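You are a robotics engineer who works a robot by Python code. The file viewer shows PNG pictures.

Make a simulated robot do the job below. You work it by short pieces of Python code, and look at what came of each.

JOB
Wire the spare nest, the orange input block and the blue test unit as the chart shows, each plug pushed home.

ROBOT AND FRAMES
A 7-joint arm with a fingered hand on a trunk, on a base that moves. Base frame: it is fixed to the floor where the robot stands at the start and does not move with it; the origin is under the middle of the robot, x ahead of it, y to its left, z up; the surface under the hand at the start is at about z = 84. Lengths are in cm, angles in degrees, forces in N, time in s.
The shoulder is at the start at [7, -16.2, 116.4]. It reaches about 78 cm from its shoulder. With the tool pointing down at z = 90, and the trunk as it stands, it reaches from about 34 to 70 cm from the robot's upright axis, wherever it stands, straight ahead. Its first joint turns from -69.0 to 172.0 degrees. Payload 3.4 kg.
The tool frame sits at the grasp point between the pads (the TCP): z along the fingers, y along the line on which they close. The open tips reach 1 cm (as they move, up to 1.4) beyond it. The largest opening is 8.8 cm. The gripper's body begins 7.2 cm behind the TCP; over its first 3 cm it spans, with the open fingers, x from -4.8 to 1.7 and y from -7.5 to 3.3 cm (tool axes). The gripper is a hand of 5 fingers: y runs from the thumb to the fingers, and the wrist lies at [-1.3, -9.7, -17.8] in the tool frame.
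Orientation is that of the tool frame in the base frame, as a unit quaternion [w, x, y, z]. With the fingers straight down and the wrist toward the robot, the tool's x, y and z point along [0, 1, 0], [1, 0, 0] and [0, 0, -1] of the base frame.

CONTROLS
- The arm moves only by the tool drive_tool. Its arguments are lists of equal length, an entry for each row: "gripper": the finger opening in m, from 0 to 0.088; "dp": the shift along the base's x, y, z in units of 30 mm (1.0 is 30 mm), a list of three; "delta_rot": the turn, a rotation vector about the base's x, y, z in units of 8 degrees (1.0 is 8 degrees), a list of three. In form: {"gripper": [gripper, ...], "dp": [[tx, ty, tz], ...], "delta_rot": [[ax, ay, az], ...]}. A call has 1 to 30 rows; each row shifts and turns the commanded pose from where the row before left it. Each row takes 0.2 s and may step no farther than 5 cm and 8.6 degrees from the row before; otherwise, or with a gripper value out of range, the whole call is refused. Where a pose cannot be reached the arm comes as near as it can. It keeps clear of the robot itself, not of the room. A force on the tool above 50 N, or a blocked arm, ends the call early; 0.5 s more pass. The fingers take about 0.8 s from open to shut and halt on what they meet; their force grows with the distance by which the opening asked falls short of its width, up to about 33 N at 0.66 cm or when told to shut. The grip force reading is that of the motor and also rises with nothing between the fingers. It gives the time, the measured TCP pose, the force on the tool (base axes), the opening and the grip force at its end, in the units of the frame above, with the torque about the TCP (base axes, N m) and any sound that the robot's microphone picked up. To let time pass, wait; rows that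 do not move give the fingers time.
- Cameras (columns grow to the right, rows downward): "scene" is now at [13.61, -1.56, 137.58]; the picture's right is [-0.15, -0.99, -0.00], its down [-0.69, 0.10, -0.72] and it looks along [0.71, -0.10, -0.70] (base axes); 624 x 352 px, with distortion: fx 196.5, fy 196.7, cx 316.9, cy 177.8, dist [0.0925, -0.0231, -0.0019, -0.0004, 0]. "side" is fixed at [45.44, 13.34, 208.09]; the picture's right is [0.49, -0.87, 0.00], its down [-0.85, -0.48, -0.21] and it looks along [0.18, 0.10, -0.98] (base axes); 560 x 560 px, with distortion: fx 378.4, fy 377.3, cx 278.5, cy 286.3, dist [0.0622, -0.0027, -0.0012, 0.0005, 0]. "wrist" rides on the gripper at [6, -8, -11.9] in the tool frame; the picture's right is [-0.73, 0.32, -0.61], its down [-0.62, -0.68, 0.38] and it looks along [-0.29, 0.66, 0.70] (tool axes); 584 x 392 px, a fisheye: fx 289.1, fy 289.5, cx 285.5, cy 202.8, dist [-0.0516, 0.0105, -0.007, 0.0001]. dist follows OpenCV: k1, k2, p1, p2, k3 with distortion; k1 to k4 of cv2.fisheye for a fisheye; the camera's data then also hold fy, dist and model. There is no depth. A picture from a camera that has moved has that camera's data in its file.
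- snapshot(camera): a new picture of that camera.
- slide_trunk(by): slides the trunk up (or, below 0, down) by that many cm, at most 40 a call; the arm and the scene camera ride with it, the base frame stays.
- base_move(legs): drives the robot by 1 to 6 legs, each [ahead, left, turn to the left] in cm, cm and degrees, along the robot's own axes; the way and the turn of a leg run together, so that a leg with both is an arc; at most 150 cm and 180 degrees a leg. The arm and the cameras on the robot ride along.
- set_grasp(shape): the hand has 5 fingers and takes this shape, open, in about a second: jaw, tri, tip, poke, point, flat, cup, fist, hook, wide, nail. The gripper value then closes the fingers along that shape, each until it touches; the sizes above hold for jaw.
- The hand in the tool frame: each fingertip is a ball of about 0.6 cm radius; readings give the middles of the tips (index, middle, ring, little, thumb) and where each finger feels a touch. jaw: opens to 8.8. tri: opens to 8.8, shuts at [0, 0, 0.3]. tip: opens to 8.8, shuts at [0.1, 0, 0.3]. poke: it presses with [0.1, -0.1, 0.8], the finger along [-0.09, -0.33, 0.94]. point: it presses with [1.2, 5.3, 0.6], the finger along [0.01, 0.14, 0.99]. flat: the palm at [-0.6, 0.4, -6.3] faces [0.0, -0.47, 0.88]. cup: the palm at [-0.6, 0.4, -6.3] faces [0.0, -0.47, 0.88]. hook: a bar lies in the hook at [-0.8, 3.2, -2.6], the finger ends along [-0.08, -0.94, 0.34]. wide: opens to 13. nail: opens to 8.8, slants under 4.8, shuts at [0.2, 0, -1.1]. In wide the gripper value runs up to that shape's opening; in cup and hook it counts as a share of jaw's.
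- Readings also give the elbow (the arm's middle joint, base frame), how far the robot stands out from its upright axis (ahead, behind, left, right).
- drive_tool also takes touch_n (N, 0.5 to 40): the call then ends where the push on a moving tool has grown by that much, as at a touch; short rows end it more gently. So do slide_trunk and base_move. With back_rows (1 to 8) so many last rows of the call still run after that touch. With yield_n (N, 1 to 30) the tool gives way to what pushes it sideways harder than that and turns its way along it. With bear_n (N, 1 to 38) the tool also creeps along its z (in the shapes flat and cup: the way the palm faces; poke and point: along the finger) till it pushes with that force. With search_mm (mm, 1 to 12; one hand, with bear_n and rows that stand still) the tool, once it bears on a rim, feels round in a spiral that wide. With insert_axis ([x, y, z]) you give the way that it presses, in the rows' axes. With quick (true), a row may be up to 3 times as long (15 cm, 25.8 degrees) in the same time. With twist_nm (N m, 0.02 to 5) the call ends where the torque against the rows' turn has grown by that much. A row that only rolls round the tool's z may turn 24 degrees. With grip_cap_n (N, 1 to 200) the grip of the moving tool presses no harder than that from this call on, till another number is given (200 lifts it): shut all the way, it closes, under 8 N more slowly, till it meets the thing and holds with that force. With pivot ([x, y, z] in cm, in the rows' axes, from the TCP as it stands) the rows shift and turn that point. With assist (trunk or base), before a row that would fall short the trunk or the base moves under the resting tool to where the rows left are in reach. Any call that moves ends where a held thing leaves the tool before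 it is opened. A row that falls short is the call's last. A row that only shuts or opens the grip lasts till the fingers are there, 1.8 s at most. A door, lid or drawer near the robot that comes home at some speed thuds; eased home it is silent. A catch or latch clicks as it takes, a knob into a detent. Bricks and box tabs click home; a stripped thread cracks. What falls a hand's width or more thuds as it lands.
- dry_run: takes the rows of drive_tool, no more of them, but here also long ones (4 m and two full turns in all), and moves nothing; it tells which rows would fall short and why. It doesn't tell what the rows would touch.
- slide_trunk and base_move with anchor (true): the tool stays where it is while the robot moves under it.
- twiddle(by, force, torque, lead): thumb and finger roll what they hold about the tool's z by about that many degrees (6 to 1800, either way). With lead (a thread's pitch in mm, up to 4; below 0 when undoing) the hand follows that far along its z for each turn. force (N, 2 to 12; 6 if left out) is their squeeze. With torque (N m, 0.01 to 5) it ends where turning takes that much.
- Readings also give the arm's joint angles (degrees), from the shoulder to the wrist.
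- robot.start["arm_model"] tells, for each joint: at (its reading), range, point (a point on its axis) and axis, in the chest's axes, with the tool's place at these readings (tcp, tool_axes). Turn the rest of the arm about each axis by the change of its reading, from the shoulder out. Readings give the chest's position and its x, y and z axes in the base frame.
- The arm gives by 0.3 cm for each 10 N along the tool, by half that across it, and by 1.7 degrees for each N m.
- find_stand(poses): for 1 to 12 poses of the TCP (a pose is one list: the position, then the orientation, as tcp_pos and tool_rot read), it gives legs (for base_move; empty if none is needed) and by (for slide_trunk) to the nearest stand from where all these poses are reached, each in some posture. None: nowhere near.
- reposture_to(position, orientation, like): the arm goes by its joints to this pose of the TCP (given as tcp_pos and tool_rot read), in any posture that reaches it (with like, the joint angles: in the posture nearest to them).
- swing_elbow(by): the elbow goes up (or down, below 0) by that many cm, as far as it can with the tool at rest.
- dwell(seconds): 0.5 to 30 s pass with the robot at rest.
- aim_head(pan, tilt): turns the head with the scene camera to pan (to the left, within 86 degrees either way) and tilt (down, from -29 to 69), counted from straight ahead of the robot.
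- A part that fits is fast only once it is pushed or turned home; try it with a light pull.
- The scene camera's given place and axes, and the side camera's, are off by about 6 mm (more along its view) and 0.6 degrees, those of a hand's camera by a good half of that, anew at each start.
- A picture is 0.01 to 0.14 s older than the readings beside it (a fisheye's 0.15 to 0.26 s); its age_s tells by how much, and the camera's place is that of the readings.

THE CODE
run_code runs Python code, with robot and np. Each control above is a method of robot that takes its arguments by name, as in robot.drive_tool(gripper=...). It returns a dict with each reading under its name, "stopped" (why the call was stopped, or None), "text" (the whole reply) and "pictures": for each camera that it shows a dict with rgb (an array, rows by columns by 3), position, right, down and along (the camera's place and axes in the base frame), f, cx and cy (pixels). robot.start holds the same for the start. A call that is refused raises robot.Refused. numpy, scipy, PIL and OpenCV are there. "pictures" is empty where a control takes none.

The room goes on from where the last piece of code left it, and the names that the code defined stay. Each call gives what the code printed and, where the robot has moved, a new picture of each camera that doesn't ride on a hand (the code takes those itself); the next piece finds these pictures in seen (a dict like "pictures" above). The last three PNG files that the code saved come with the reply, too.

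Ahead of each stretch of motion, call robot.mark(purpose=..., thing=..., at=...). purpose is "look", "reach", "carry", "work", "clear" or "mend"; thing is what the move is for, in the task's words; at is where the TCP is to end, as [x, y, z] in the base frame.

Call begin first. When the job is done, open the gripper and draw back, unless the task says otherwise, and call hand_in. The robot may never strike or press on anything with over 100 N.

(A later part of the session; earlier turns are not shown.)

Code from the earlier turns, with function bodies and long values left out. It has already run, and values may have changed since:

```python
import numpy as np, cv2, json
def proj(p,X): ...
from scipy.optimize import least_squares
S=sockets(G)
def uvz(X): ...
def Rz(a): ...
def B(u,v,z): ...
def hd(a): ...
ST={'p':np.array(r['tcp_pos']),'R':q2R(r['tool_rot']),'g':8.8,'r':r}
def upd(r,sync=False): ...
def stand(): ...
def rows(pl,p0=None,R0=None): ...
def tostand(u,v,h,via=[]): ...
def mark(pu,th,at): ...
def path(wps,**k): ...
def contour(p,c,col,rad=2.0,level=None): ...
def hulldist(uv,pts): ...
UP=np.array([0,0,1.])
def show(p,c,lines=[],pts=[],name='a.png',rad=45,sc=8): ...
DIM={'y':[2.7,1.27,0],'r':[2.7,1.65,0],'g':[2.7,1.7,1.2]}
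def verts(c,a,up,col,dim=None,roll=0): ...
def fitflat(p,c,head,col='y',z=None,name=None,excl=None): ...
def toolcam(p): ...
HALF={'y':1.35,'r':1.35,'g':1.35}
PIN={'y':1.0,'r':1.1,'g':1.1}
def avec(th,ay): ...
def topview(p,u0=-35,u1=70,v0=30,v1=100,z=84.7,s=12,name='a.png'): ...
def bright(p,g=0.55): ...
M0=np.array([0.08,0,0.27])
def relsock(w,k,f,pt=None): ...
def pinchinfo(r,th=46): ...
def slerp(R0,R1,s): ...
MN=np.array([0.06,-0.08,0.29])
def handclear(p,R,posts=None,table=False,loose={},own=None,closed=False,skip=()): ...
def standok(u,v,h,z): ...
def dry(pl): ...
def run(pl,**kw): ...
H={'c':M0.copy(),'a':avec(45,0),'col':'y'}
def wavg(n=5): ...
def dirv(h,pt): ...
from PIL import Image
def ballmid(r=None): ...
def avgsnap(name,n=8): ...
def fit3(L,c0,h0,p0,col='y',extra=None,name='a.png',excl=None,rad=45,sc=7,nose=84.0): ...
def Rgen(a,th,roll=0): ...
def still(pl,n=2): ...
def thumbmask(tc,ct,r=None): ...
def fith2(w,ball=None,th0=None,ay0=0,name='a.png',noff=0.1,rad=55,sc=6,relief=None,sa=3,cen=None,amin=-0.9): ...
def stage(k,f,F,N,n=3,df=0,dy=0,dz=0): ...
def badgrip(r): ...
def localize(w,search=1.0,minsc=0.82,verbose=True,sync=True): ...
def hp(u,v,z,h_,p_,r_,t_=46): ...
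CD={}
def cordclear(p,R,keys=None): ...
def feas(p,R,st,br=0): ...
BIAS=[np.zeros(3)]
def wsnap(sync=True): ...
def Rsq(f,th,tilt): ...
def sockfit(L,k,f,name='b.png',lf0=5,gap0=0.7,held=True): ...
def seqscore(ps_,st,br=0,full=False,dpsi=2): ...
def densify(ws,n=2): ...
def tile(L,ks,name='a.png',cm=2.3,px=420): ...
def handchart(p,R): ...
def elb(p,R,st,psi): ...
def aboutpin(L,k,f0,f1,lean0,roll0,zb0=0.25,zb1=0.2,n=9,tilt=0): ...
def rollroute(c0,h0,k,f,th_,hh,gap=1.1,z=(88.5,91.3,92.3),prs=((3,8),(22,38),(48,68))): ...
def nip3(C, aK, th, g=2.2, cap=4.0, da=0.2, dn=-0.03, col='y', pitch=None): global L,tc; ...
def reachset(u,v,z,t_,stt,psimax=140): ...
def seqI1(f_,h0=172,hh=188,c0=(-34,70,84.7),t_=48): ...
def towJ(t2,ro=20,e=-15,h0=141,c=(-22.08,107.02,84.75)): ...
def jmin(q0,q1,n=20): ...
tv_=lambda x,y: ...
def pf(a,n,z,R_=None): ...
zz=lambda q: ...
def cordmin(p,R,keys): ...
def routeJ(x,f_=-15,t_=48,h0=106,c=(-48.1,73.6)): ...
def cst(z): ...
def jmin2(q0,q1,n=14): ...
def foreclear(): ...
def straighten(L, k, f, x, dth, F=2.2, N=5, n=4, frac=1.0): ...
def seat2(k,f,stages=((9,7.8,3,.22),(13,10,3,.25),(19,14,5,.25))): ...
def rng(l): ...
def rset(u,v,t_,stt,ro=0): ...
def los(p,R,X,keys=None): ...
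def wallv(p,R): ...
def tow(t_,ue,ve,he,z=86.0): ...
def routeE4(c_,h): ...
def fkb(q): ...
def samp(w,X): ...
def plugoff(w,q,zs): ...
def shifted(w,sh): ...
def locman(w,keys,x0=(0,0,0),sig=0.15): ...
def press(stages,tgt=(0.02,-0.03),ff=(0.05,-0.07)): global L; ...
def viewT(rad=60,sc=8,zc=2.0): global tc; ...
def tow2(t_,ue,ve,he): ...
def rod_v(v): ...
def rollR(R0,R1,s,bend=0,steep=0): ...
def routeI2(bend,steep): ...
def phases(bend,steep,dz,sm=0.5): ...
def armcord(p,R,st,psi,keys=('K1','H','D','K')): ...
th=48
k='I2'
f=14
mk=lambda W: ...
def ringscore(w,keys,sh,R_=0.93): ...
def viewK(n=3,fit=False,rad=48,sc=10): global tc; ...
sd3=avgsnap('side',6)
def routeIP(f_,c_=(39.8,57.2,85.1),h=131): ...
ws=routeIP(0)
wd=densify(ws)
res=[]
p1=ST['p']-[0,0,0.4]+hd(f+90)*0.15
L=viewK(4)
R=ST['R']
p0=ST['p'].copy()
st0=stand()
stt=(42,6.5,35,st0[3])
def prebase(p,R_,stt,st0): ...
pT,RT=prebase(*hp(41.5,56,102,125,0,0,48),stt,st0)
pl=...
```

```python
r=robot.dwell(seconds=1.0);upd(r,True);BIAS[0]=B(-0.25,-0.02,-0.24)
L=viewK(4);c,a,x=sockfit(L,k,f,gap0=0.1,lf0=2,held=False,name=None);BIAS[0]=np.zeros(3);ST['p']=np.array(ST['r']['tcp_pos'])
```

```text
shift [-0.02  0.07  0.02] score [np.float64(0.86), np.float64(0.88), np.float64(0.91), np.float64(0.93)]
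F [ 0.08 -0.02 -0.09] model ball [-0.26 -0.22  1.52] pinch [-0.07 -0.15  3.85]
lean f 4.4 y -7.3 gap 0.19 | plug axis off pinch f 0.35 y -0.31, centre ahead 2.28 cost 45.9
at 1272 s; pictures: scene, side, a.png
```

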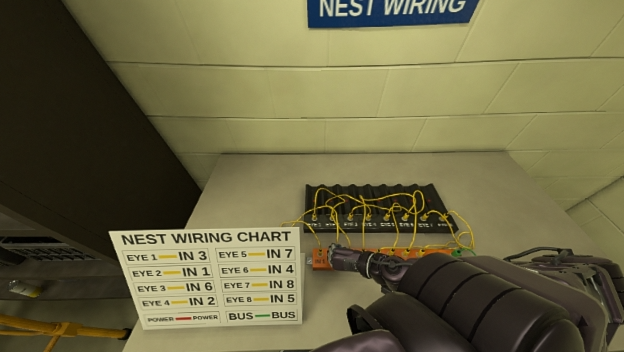

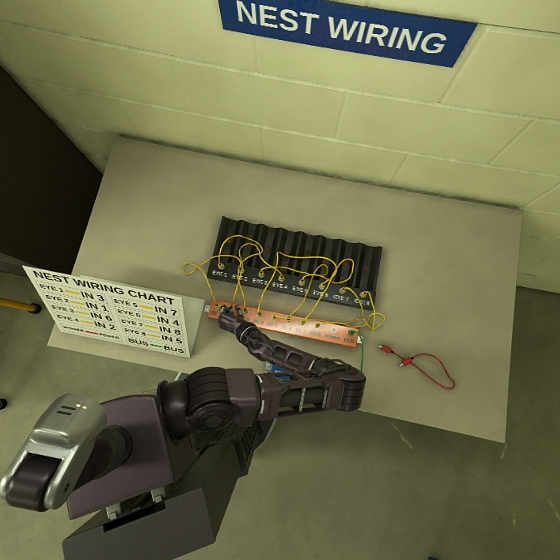

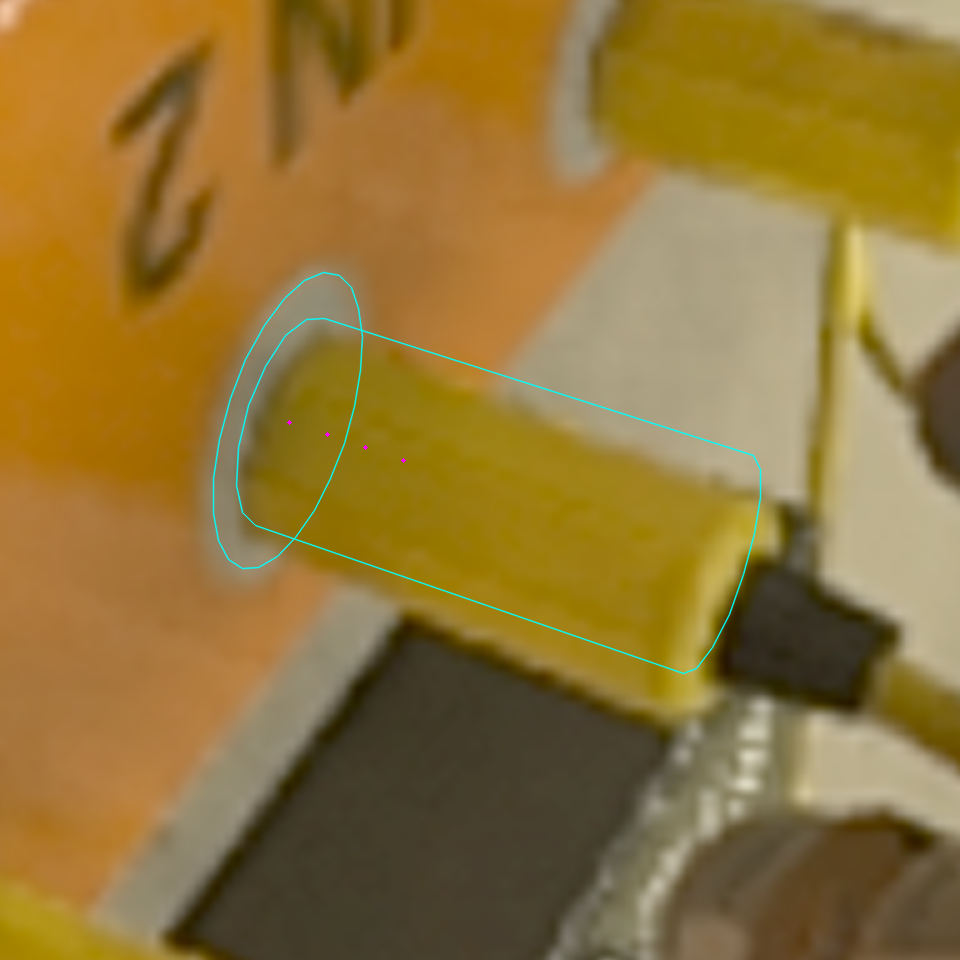

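```python
R=ST['R'];d=relsock(L,k,f,ballmid());p1=ST['p']+hd(f)*(0.15-d[0])+hd(f+90)*(-0.15-d[1])+[0,0,3.5-d[2]]
mark('work','press the plug flush in IN2',p1-[0,0,0.4])
r=run([(p1,R,2.1),(p1,R,0.5),(p1,R,0.5)],grip_cap_n=6);pinchinfo(r,th)
BIAS[0]=B(-0.27,0.03,-0.22);L=viewK(2);d=relsock(L,k,f,ballmid())
if r['finger_force']>2:
    r=stage(k,f,11,7,n=4,df=float(np.clip(0.0-d[0],-0.25,0.1)),dy=float(np.clip(-0.03-d[1],-0.1,0.3)),dz=max(0.2,d[2]-3.0));L=viewK()
```

```text
t 1273.5 uvz [-17.54  62.06  91.  ] err [-0.08  0.11  0.03] [-0.    0.03  0.05] F [0.4, 0.9, 0.0] open 0.52 3.2 q [-36.  61. -25. 123. -57. -17.  28.] stop None
   | mean force: [0.27, 0.12, 0.01]
   | touch: [[0.22, 0.27, 0.26], -, -, -, [0.14, -0.38, 0.19]]
   | joints allow a turn about the tool's z of: [10.0, -90.0]
   index centre f 0.03 y 0.69 a 0.07 contact-centre f -0.13 y -0.42 a 0.03
   thumb centre f 0.00 y -0.93 a -0.11 contact-centre f -0.10 y 0.55 a 0.10
shift [ 0.02  0.06 -0.04] score [np.float64(0.86), np.float64(0.85), np.float64(0.91), np.float64(0.92)]
F [ 0.29 -0.04  0.01] model ball [ 0.02 -0.22  1.23] pinch [ 0.15 -0.25  3.59]
t 1274.6 uvz [-17.65  61.94  90.49] err [ 0.07 -0.28  0.31] [ 0.3  -0.4  -0.06] F [2.5, 0.8, 11.0] open 0.41 7.2 q [-36.  60. -25. 122. -58. -16.  28.] stop None
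   | mean force: [0.94, 0.87, 10.38]
   | touch: [[0.29, 0.48, 0.39], -, -, -, [0.02, -0.37, 0.09]]
   | joints allow a turn about the tool's z of: [40.0, -90.0]
   index centre f 0.04 y 0.59 a 0.08 contact-centre f -0.09 y -0.11 a 0.16
   thumb centre f 0.10 y -0.86 a -0.26 contact-centre f -0.19 y 0.49 a 0.10
shift [-0.06  0.04  0.08] score [np.float64(0.85), np.float64(0.86), np.float64(0.91), np.float64(0.89)]
F [ 1.25  0.26 10.38] model ball [0.01 0.13 0.75] pinch [0.17 0.08 3.19]
at 1275 s; pictures: scene, side, a.png
```

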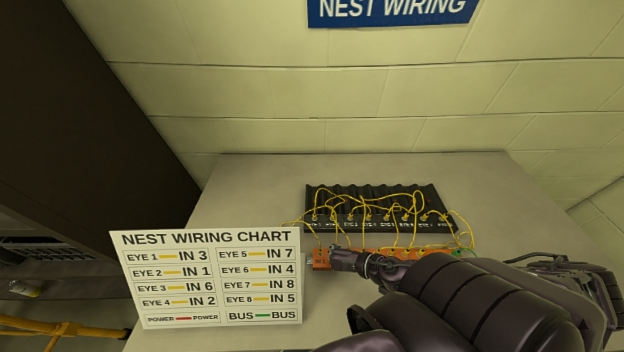

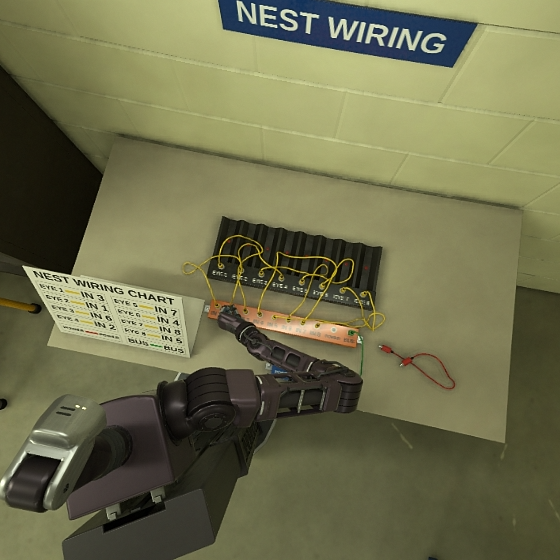

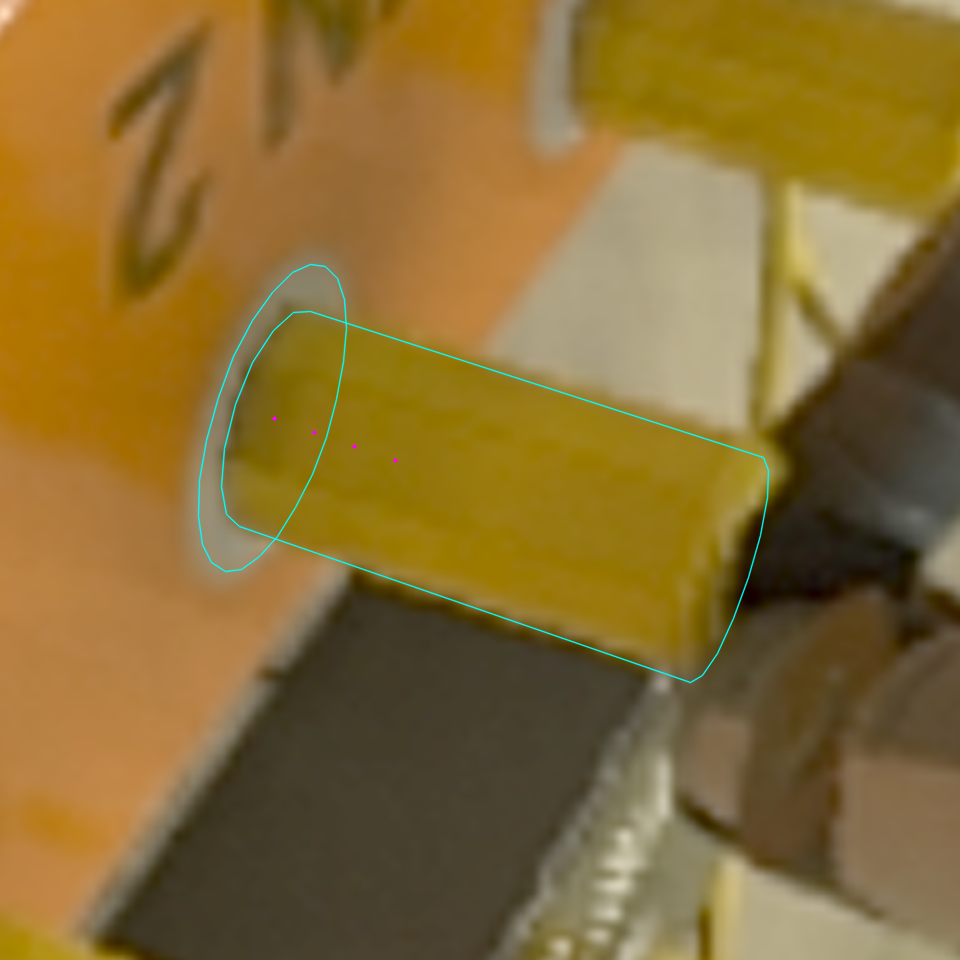

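```python
R=ST['R'];p1=ST['p']+[0,0,0.35]
mark('clear','plug in IN2',pT)
r=run([(p1,R,0.5),(p1+[0,0,0.1],R,2.8),(p1+[0,0,0.6],R,2.8),(p1+[0,0,0.6],R,2.8),(p1+[0,0,0.6],R,2.8)],grip_cap_n=4.2)
L=viewK(4);c,a,x=sockfit(L,k,f,gap0=0.1,lf0=2,held=False,name=None)
BIAS[0]=np.zeros(3);ST['p']=np.array(ST['r']['tcp_pos']);p0=ST['p'].copy()
pl=path([(p0+[0,0,3]-hd(f)*2,R,2.8),(p0+[0,0,9]-hd(f)*1.0,slerp(R,RT,0.15),2.8),(pT,RT,2.8)],v=4.4,w=8.4,blend=3)
if np.hypot(*x[:2])<4.5 and dry(pl):
    r=run(still(pl,1));print(uvz(r['elbow']))
    L=wavg(3);Image.fromarray(cv2.resize(bright(L,0.8)['rgb'],None,fx=2,fy=2,interpolation=cv2.INTER_CUBIC)).save('b.png')
```

```text
t 1276.0 uvz [-17.72  61.95  91.  ] err [ 0.03 -0.37 -0.24] [-0.26  0.31 -0.  ] F [-0.4, 0.0, 0.7] open 2.85 0.1 q [-36.  61. -25. 123. -56. -18.  28.] stop None
   | mean force: [0.02, -0.09, 0.14]
   | joints allow a turn about the tool's z of: [40.0, -90.0]
shift [-0.   -0.03 -0.02] score [np.float64(0.84), np.float64(0.88), np.float64(0.91), np.float64(0.92)]
F [-0.03 -0.09  0.14] model ball [-0.14 -0.03  1.27] pinch [0.04 0.02 3.67]
lean f 0.1 y -0.9 gap 0.12 | plug axis off pinch f -0.05 y -0.06, centre ahead 2.20 cost 39.7
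t 1281.8 uvz [-17.36  74.41 102.23] err [ 0.12 -0.16  0.08] [-0.11  0.09  0.09] F [-0.4, -0.4, 0.2] open 2.85 0.0 q [-18.  63.   6. 107.  98. -41.   8.] stop None
   | joints allow a turn about the tool's z of: [150.0, -70.0]
[ 13.61  51.47 118.97]
at 1282 s; pictures: scene, side, a.png, b.png
```

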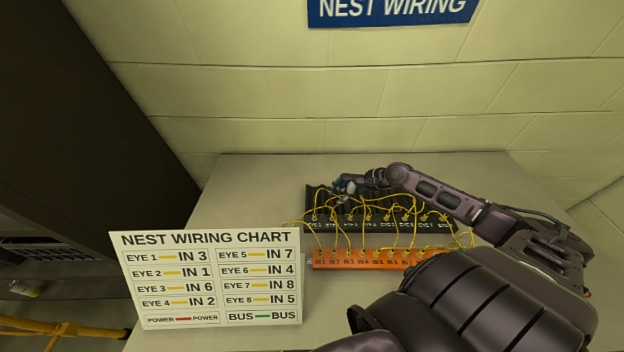

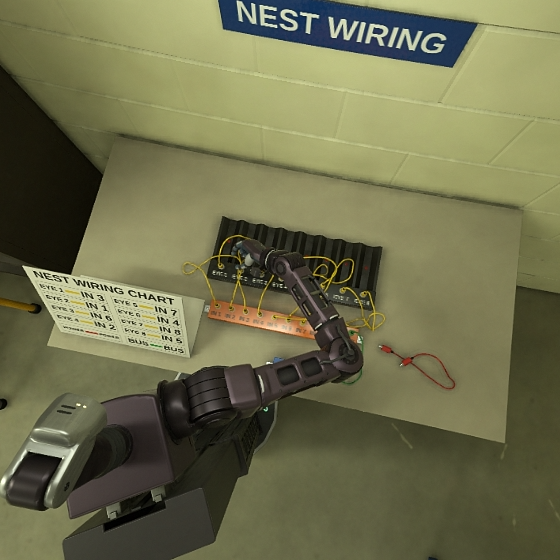

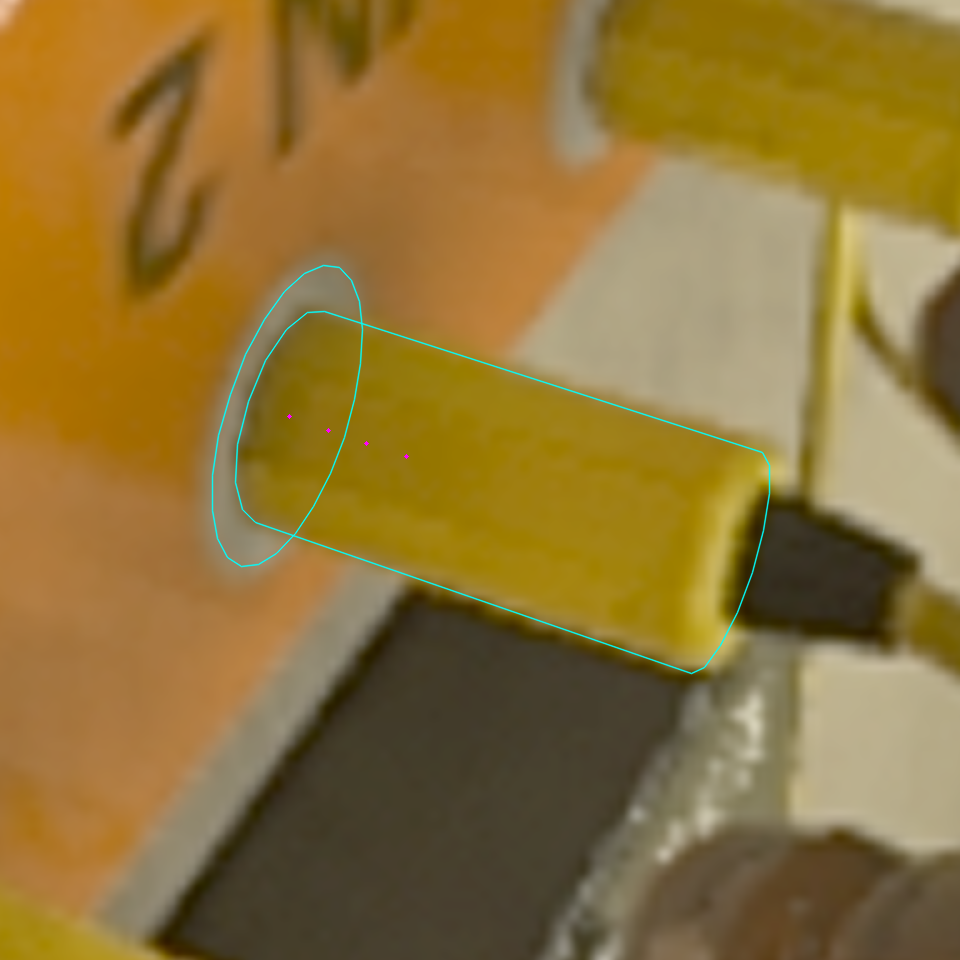

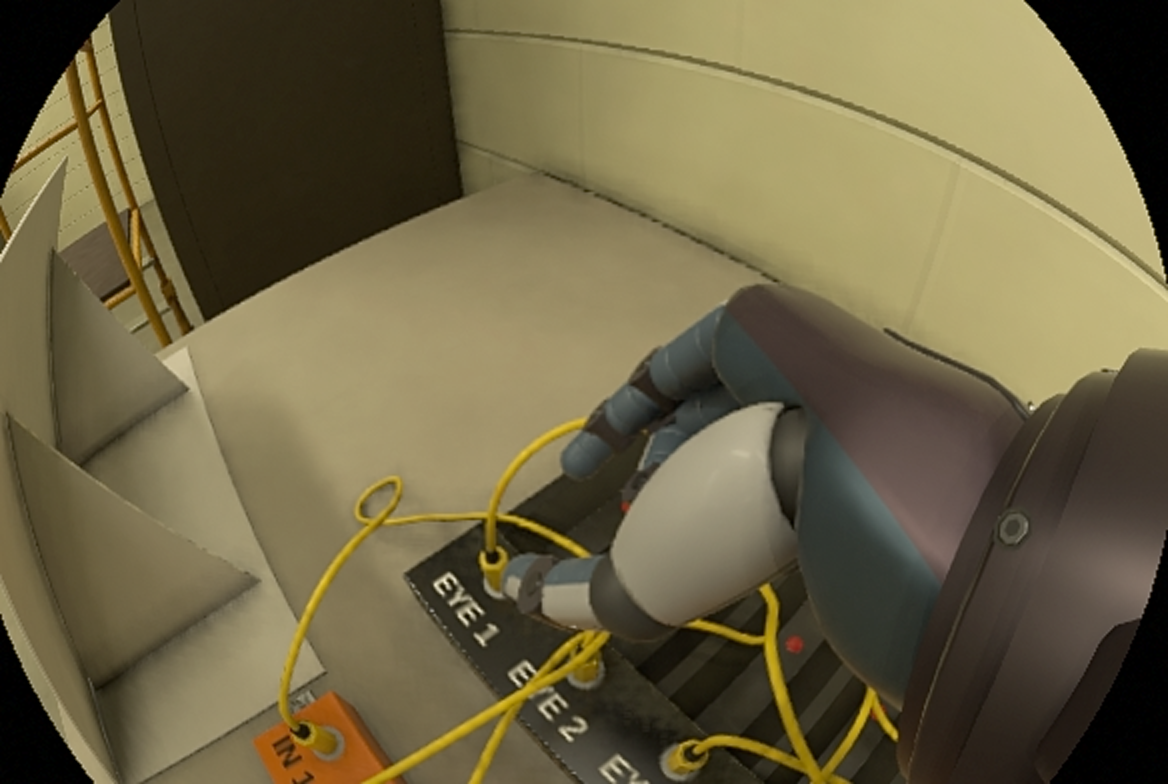

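```python
mark('reach','red POWER lead, first plug',B(41.5,56,102))
r=tostand(42,6.5,35)
sd3=avgsnap('side',6);sc3=avgsnap('scene',4);topview(sd3,-45,65,38,100,z=84.7,s=11.5,name='b.png')
L=wavg(3);Image.fromarray(cv2.resize(bright(L,0.8)['rgb'],None,fx=2,fy=2,interpolation=cv2.INTER_CUBIC)).save('a.png')
```

```text
t 1285.7 uvz [ 42.59  56.64 102.31] err [0. 0. 0.] [0. 0. 0.] F [-0.6, -1.3, -0.3] open 2.85 0.1 q [-18.  63.   5. 107.  98. -41.   8.] stop None
stand [ 42.5   7.2  35.1 132.4]
at 1286 s; pictures: scene, side, b.png, a.png
```

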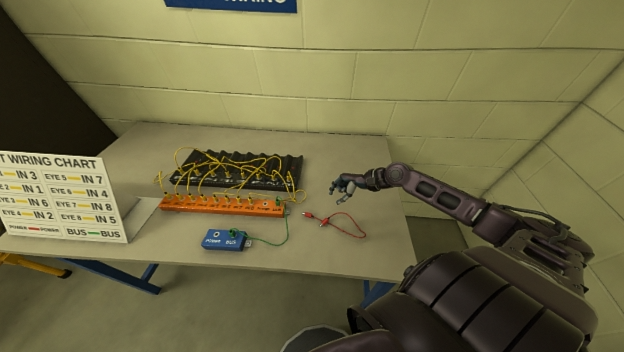

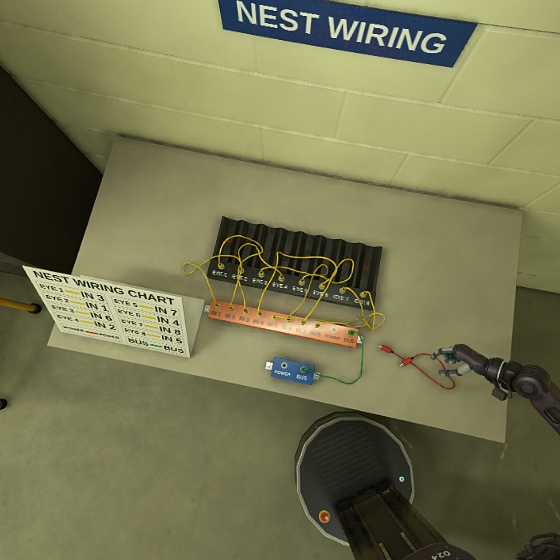

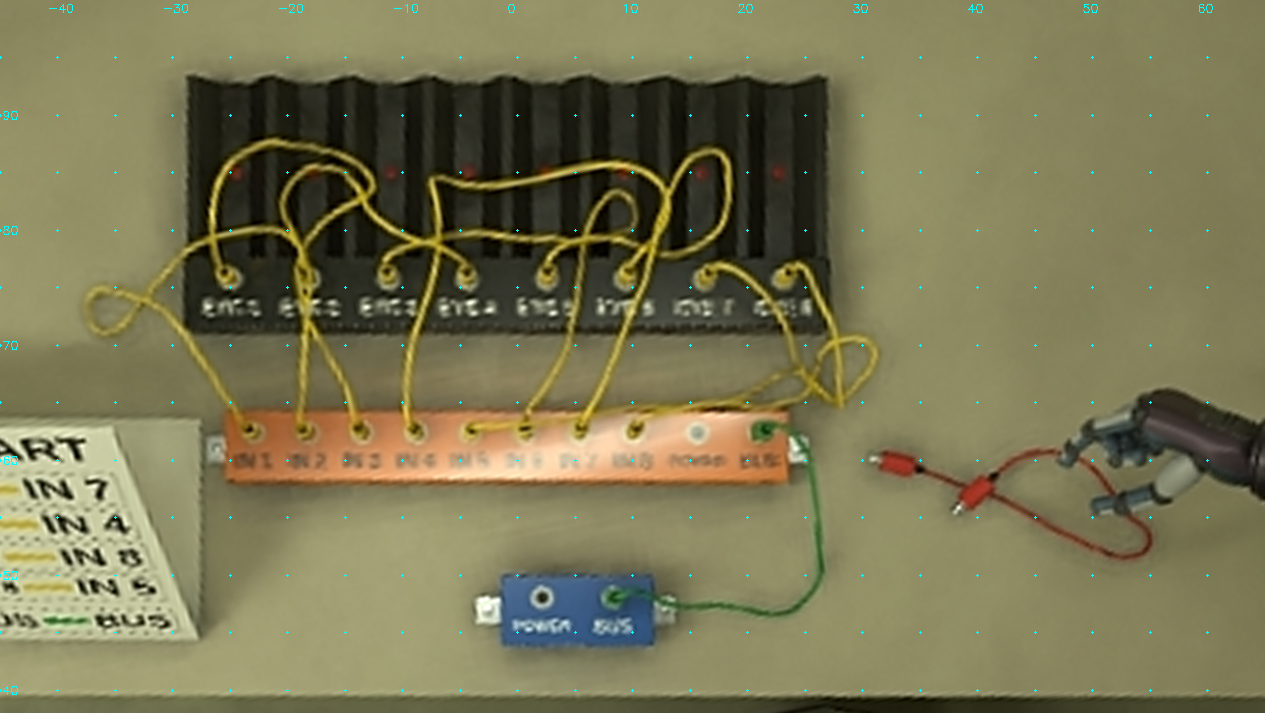

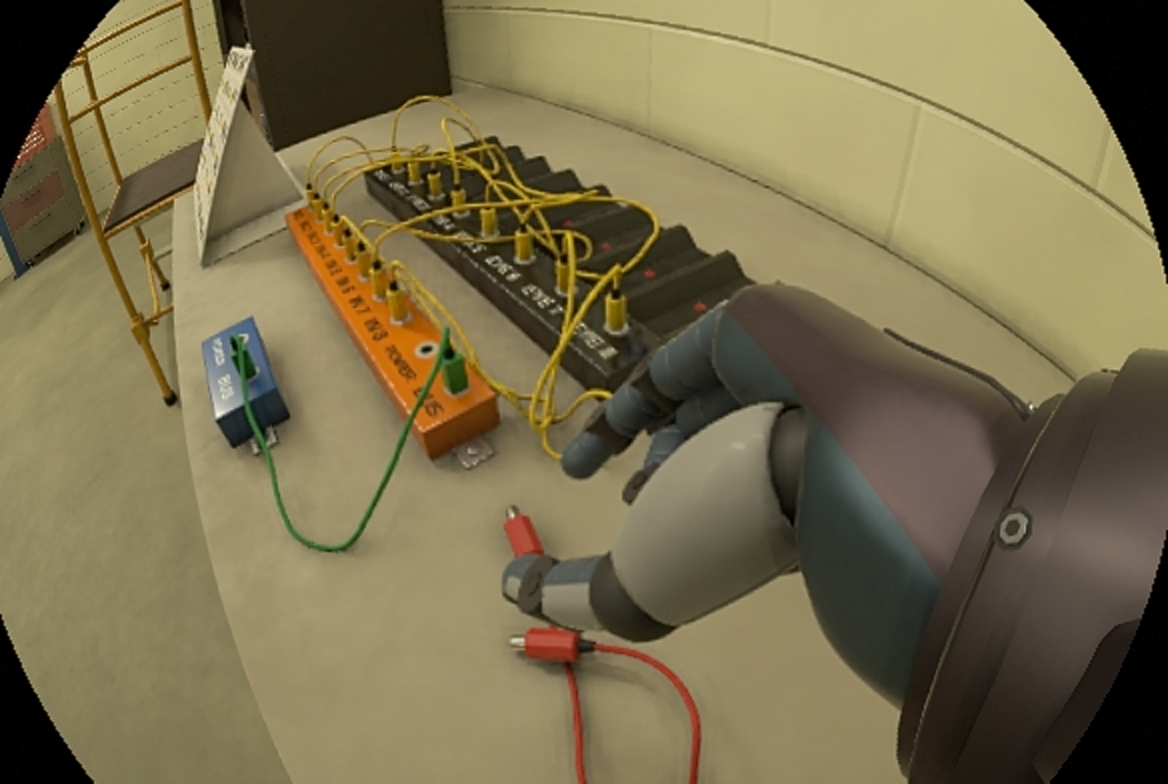

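```python
H['col']='r';k='IP';f=0;th=48
Lh=localize(L,minsc=0.7)
C,aK,x3=fit3(L,B(39.9,57.2,85),128,-8,col='r',name='a.png',rad=30,sc=10)
show(bright(sd3,0.7),C,[hulldist(proj(sd3,verts(C,aK,UP,'r')),np.zeros((1,2)))[1]],[proj(sd3,[C+aK*2.45,C-aK*2.35])],'b.png',rad=16,sc=20)
Rk=Rgen(dirv(128,-8),th);phv=C-Rk@MN-Rk[:,2]*1.5+[0,0,2.2]+hd(128-90)*(-0.7)
pl=still(path([(phv,Rk,2.7)],v=4),1);print(dry(pl))
```

```text
no rings
centre [39.56 57.15 84.94] head 136.8 pitch -3.1 W 1.73 cost 11.3
True
at 1286 s; pictures: scene, side, a.png, b.png
```

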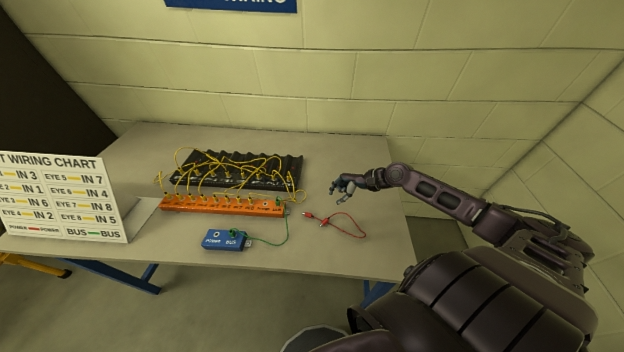

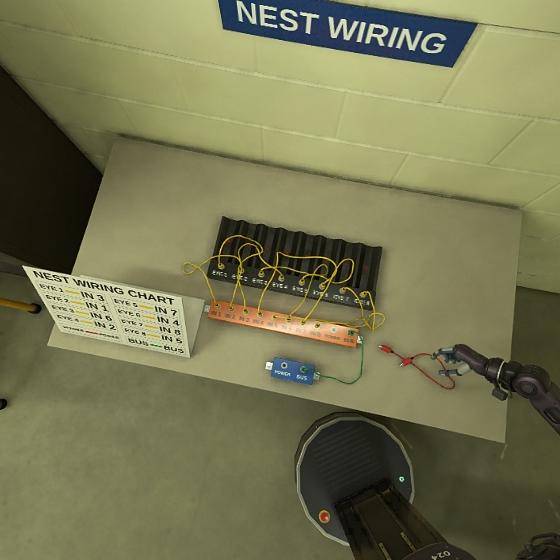

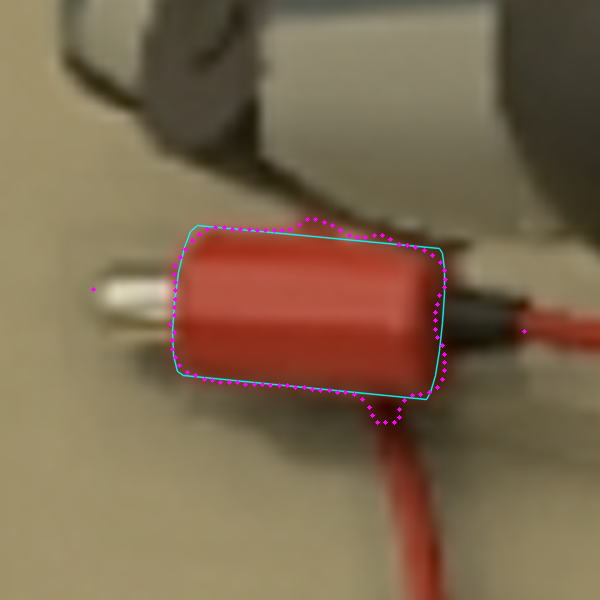

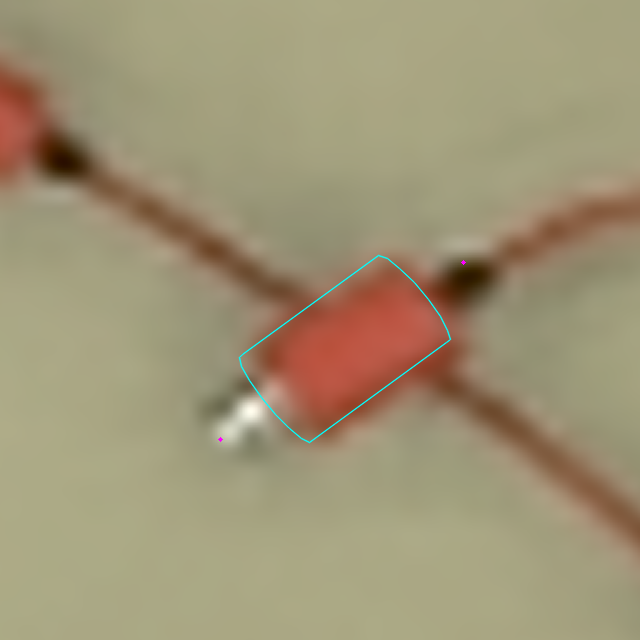

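```python
La=L;aK=dirv(133,-10);C=B(39.6,57.1,85.05);Rk=Rgen(aK,th);phv=C-aK*0.2-Rk@MN-Rk[:,2]*1.2+[0,0,1.0]
mark('reach','red POWER lead, first plug',phv)
pl=still(path([(phv-Rk[:,2]*1.5+[0,0,3],Rk,2.7),(phv,Rk,2.7)],v=4,blend=2),2)
r=run(pl);Lb=wavg(4);tc=toolcam(Lb)
Image.fromarray(cv2.resize(bright(Lb,0.8)['rgb'],None,fx=2,fy=2,interpolation=cv2.INTER_CUBIC)).save('b.png')
C3,a3,x3=fit3(Lb,C,133,-10,col='r',excl=lambda ct:thumbmask(tc,ct),rad=55,sc=7)
```

```text
t 1287.7 uvz [40.39 57.71 87.23] err [-0.12 -0.13 -0.09] [-0.01  0.33  0.09] F [-0.3, 0.4, -0.7] open 2.83 0.0 q [  1.  46. -14.  81.  90. -44. -18.] stop None
   | mean force: [-0.33, 0.12, 0.3]
   | joints allow a turn about the tool's z of: [150.0, -50.0]
centre [39.67 57.16 85.07] head 139.4 pitch -8.6 W 1.74 cost 13.5
at 1288 s; pictures: scene, side, b.png, a.png
```

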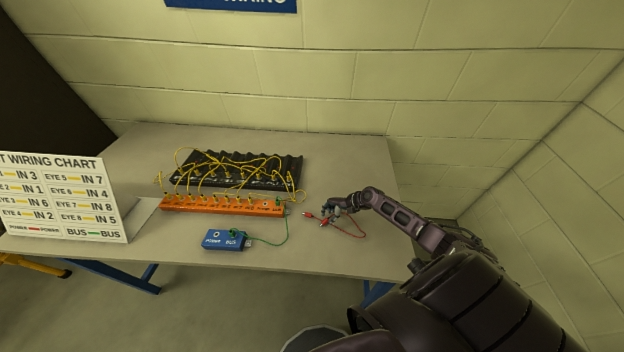

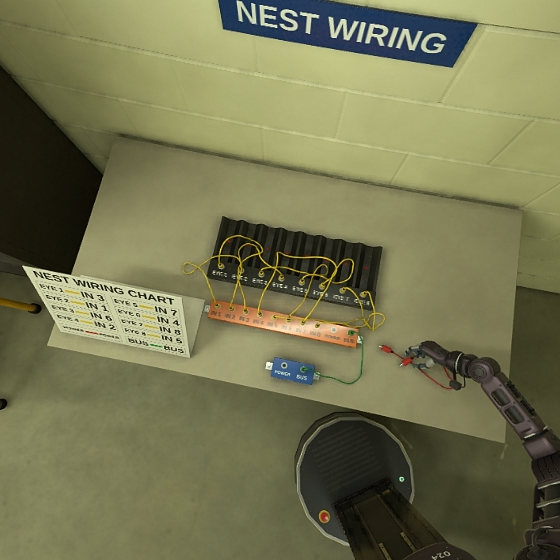

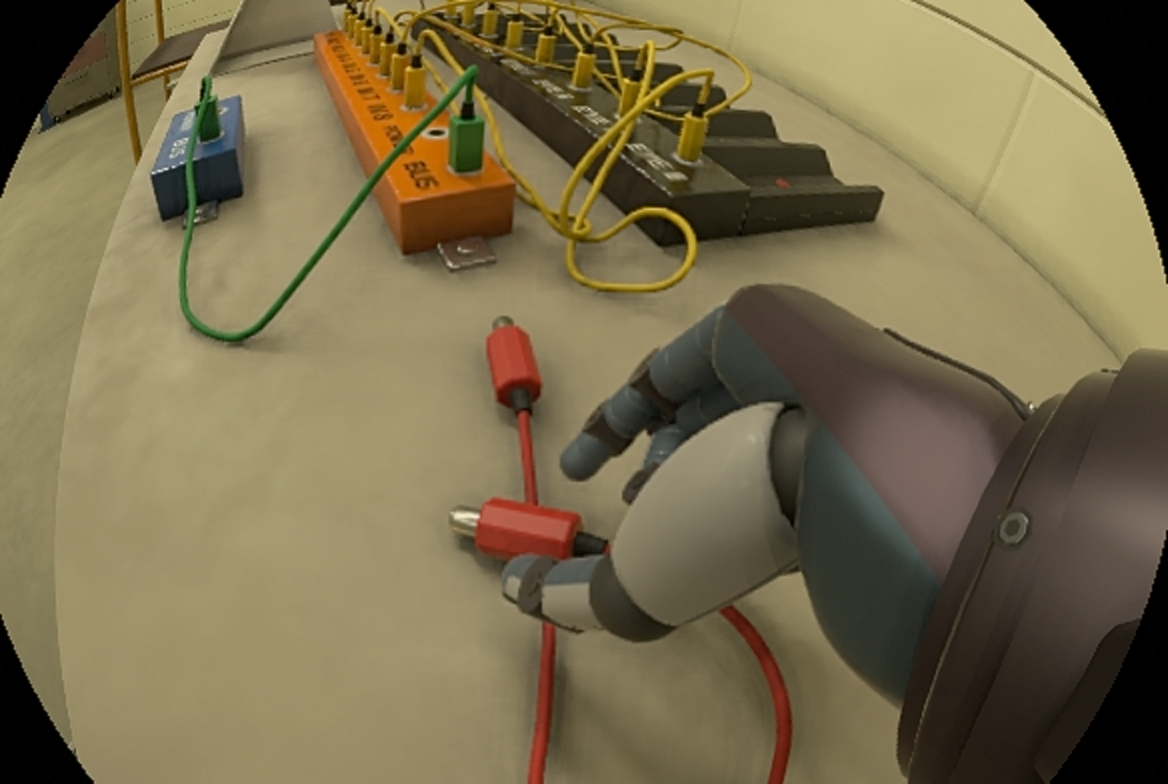

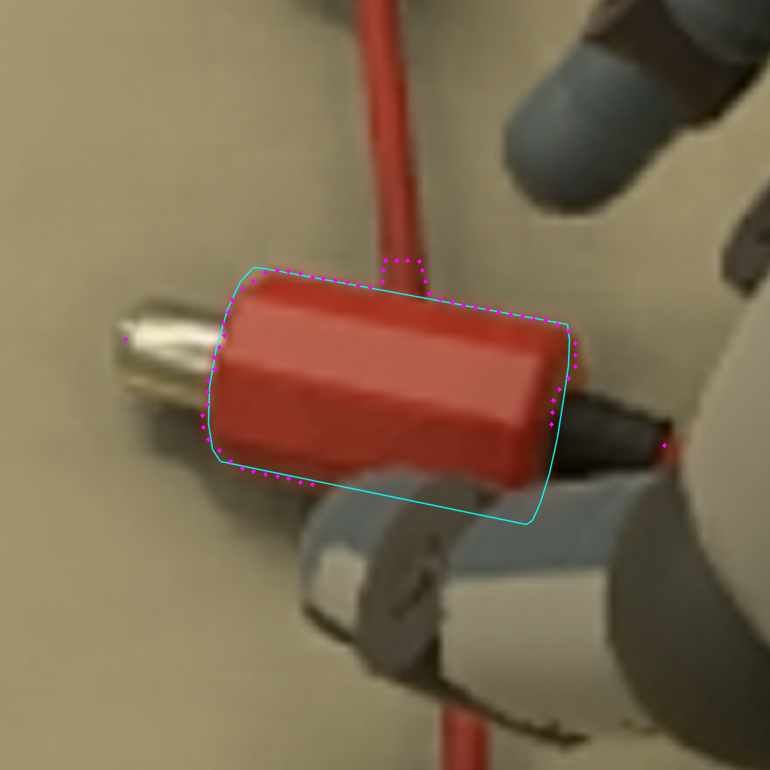

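```python
def fit2v(views,C0,h0,p0,col,hprior=None,name='a.png'):
    cts=[]
    for w in views:
        ct=contour(bright(w,0.85),C0,col);cts.append(ct[thumbmask(toolcam(w),ct)])
    def V3(x): return verts(x[:3],dirv(x[3],x[4]),UP,col,[DIM[col][0],x[5],DIM[col][2]])
    def res(x):
        o=[]
        for i,(w,ct) in enumerate(zip(views,cts)):
            e=hulldist(proj(w,V3(x)+(np.r_[x[6:8],0] if i==0 and len(views)>1 else 0)),ct)[0]/0.35;o+=list(np.sign(e)*np.sqrt(np.log1p(e*e))*0.5)
        o+=[(x[5]-DIM[col][1]-0.05)/0.05,x[6]/0.12,x[7]/0.12,(V3(x)[:,2].min()-84.05)/0.15]
        if hprior: o.append((x[3]-hprior[0])/hprior[1])
        return np.array(o)
    s=least_squares(res,np.r_[C0,h0,p0,DIM[col][1],0.01,0.01],jac='3-point',x_scale=[1,1,1,20,20,1,1,1]);x=s.x
    print('centre',uvz(x[:3]),'head %.1f pitch %.1f W %.2f'%tuple(x[3:6]),x[6:].round(2),'low %.2f cost %.1f'%(V3(x)[:,2].min(),s.cost))
    Image.fromarray(np.hstack([cv2.resize(show(bright(w,0.8),x[:3],[hulldist(proj(w,V3(x)+(np.r_[x[6:8],0] if i==0 and len(views)>1 else 0)),ct)[1]],[ct],None,rad=int(900/np.linalg.norm(w['position']-x[:3])),sc=8),(600,600)) for i,(w,ct) in enumerate(zip(views,cts))])).save(name)
    return x[:3],dirv(x[3],x[4]),x
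C,aK,x=fit2v([La,Lb],C3,135,-12,'r',hprior=(133,2.5))
```

```text
centre [39.73 57.15 85.14] head 136.9 pitch -11.1 W 1.77 [-0.01  0.1 ] low 84.01 cost 24.2
at 1288 s; pictures: a.png
```

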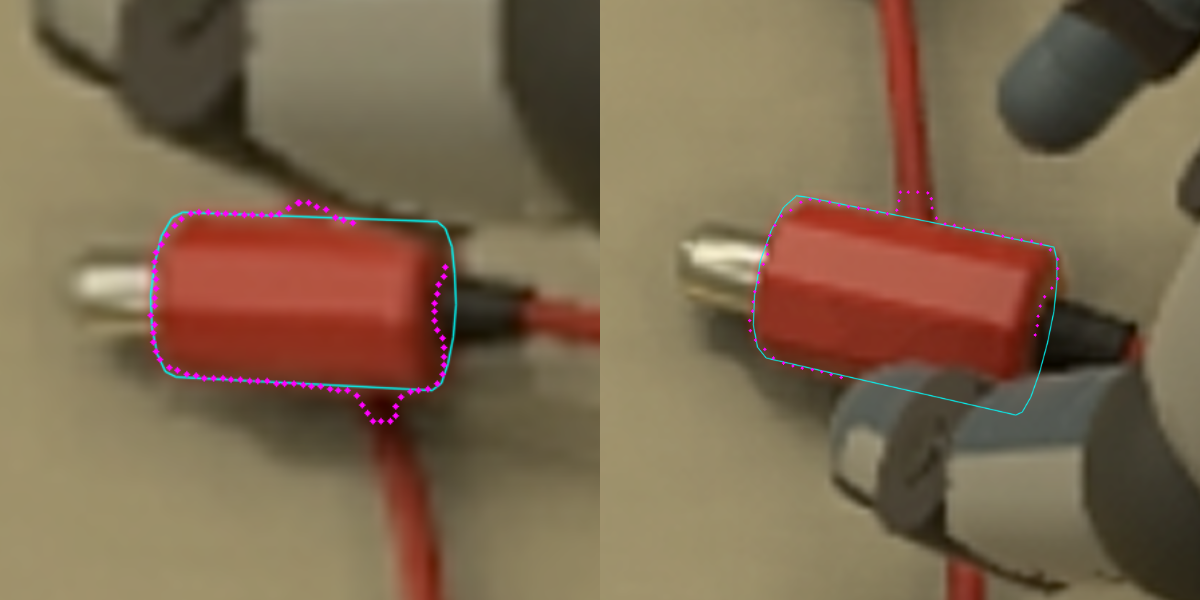

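```python
aK=dirv(136.5,-11.5);C=B(39.75,57.17,85.17);R=Rgen(aK,th);g=2.7;tgt=C-aK*0.22;pp=tgt-R@MN
ST['p']=Lb['t'].copy();ST['R']=Lb['Rt'].copy()
mark('reach','red POWER lead, first plug',pp)
r=run([(pp-R[:,2]*0.5+[0,0,0.3],R,g),(pp+[0,0,0.05],R,g),(pp,R,g),(pp,R,g)],touch_n=3)
L=wsnap();d=tgt-(L['t']+L['Rt']@MN);print('left',uvz(d));p1=ST['p']+d*0.5
show(bright(L,0.75),C,[hulldist(proj(L,verts(C,aK,UP,'r')),np.zeros((1,2)))[1]],[],'a.png',rad=55,sc=7)
r=run([(p1,R,g)]+[(p1,R,0)]*3,grip_cap_n=4.2);pinchinfo(r,th)
mark('carry','red POWER lead, first plug to the orange block',ST['p']+[0,0,0.7])
r=run([(ST['p']+[0,0,0.7],ST['R'],0)]*3,grip_cap_n=4.2);pinchinfo(r,th);print(badgrip(r))
L=wavg(3);tc=toolcam(L);show(bright(tc,0.75),M0+avec(46,0)*1.2,[],[],'b.png',rad=55,sc=8)
```

```text
t 1288.9 uvz [39.9 57.6 85.4] err [ 0.04  0.1  -0.03] [-0.16 -0.45 -0.24] F [-0.3, -0.4, -0.2] open 2.83 0.1 q [  4.  44. -16.  77.  89. -45. -23.] stop None
   | joints allow a turn about the tool's z of: [150.0, -50.0]
left [ 0.11 -0.04  0.07]
t 1290.6 uvz [40.   57.49 85.4 ] err [-0.03 -0.09 -0.  ] [0.32 0.26 0.05] F [-0.4, 0.6, 0.4] open 1.18 4.3 q [  4.  44. -16.  76.  91. -45. -24.] stop None
   | mean force: [0.03, -0.12, 0.15]
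   | touch: [[0.15, 0.68, 0.25], -, -, -, [0.03, -0.92, 0.29]]
   | joints allow a turn about the tool's z of: [150.0, -50.0]
   index centre f 0.18 y 1.15 a 0.05 contact-centre f -0.24 y -0.47 a -0.02
   thumb centre f 0.14 y -1.40 a -0.08 contact-centre f -0.09 y 0.48 a 0.05
t 1291.5 uvz [40.04 57.65 86.25] err [ 0.13 -0.08  0.15] [0.32 0.26 0.05] F [-0.4, -1.0, -0.3] open 1.18 3.6 q [  3.  45. -16.  78.  90. -46. -22.] stop None
   | mean force: [-0.05, -0.05, 0.18]
   | touch: [[0.12, 0.86, 0.27], -, -, -, [0.01, -0.96, 0.37]]
   | joints allow a turn about the tool's z of: [150.0, -50.0]
   index centre f 0.18 y 1.15 a 0.05 contact-centre f -0.21 y -0.29 a -0.02
   thumb centre f 0.14 y -1.40 a -0.08 contact-centre f -0.02 y 0.44 a 0.09
False
at 1292 s; pictures: scene, side, a.png, b.png
```

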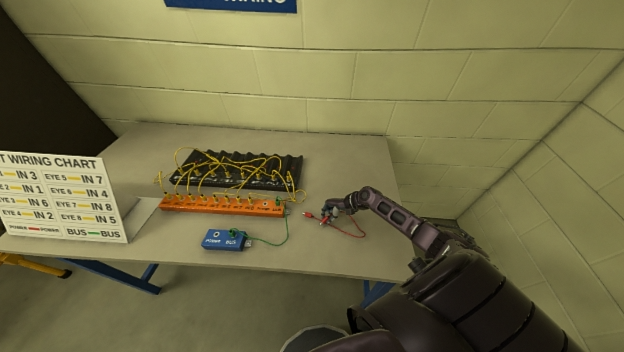

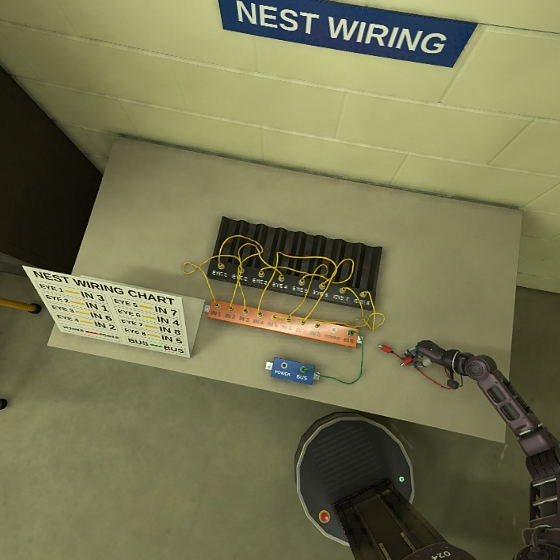

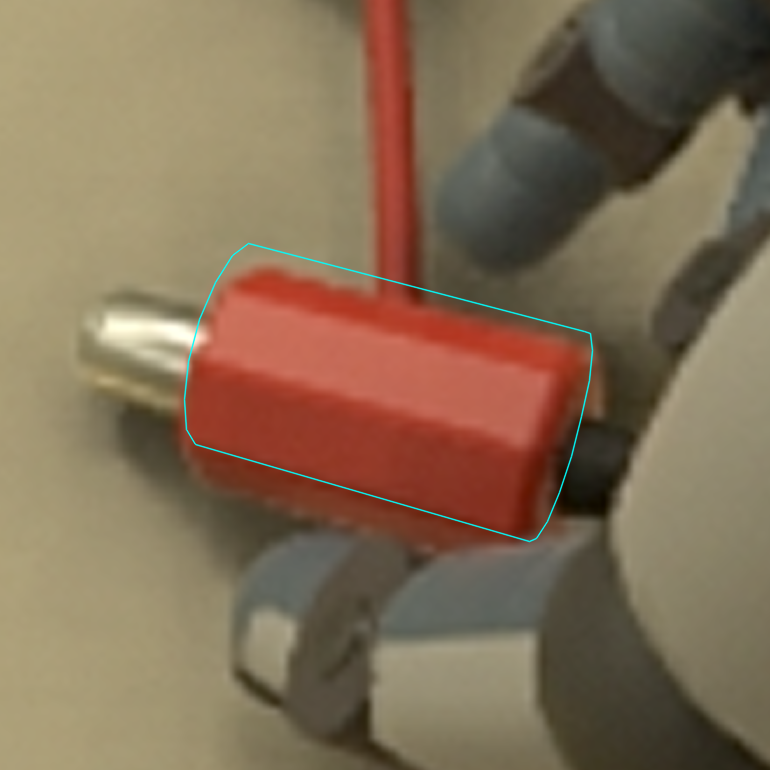

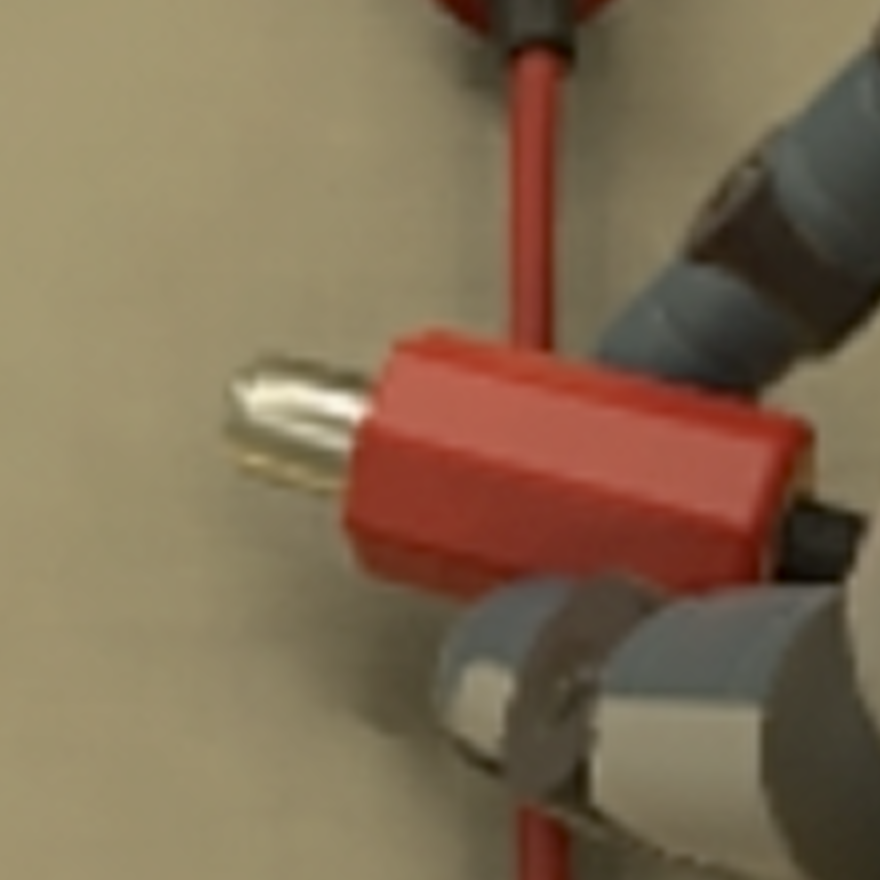

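```python
H.update(c=ballmid()+avec(48,0)*0.22,a=avec(48,0),col='r')
L=localize(wsnap(False),minsc=0.75)
x=fith2(L,noff=0.0,name='a.png')
print(ballmid(), ST['r']['fingertips'])
from PIL import Image
Image.fromarray(L['rgb']).resize((1168,784),Image.LANCZOS).save('b.png')
```

```text
rings ['IP'] letters 0 shift uvz [ 0.04  0.09 -0.05] rot [-0.03 -0.   -0.05] rms px 0.05
in hand c [ 0.17 -0.06  0.44] theta 44.1 ay -0.2 W 1.78 cost 12.8 along 0.19
[-0.04 -0.12  0.38] [[0.0, 1.15, 0.44], [-0.68, -0.3, -4.57], [-2.07, -0.64, -5.26], [-3.0, -0.59, -5.66], [-0.07, -1.4, 0.32]]
at 1292 s; pictures: a.png, b.png
```

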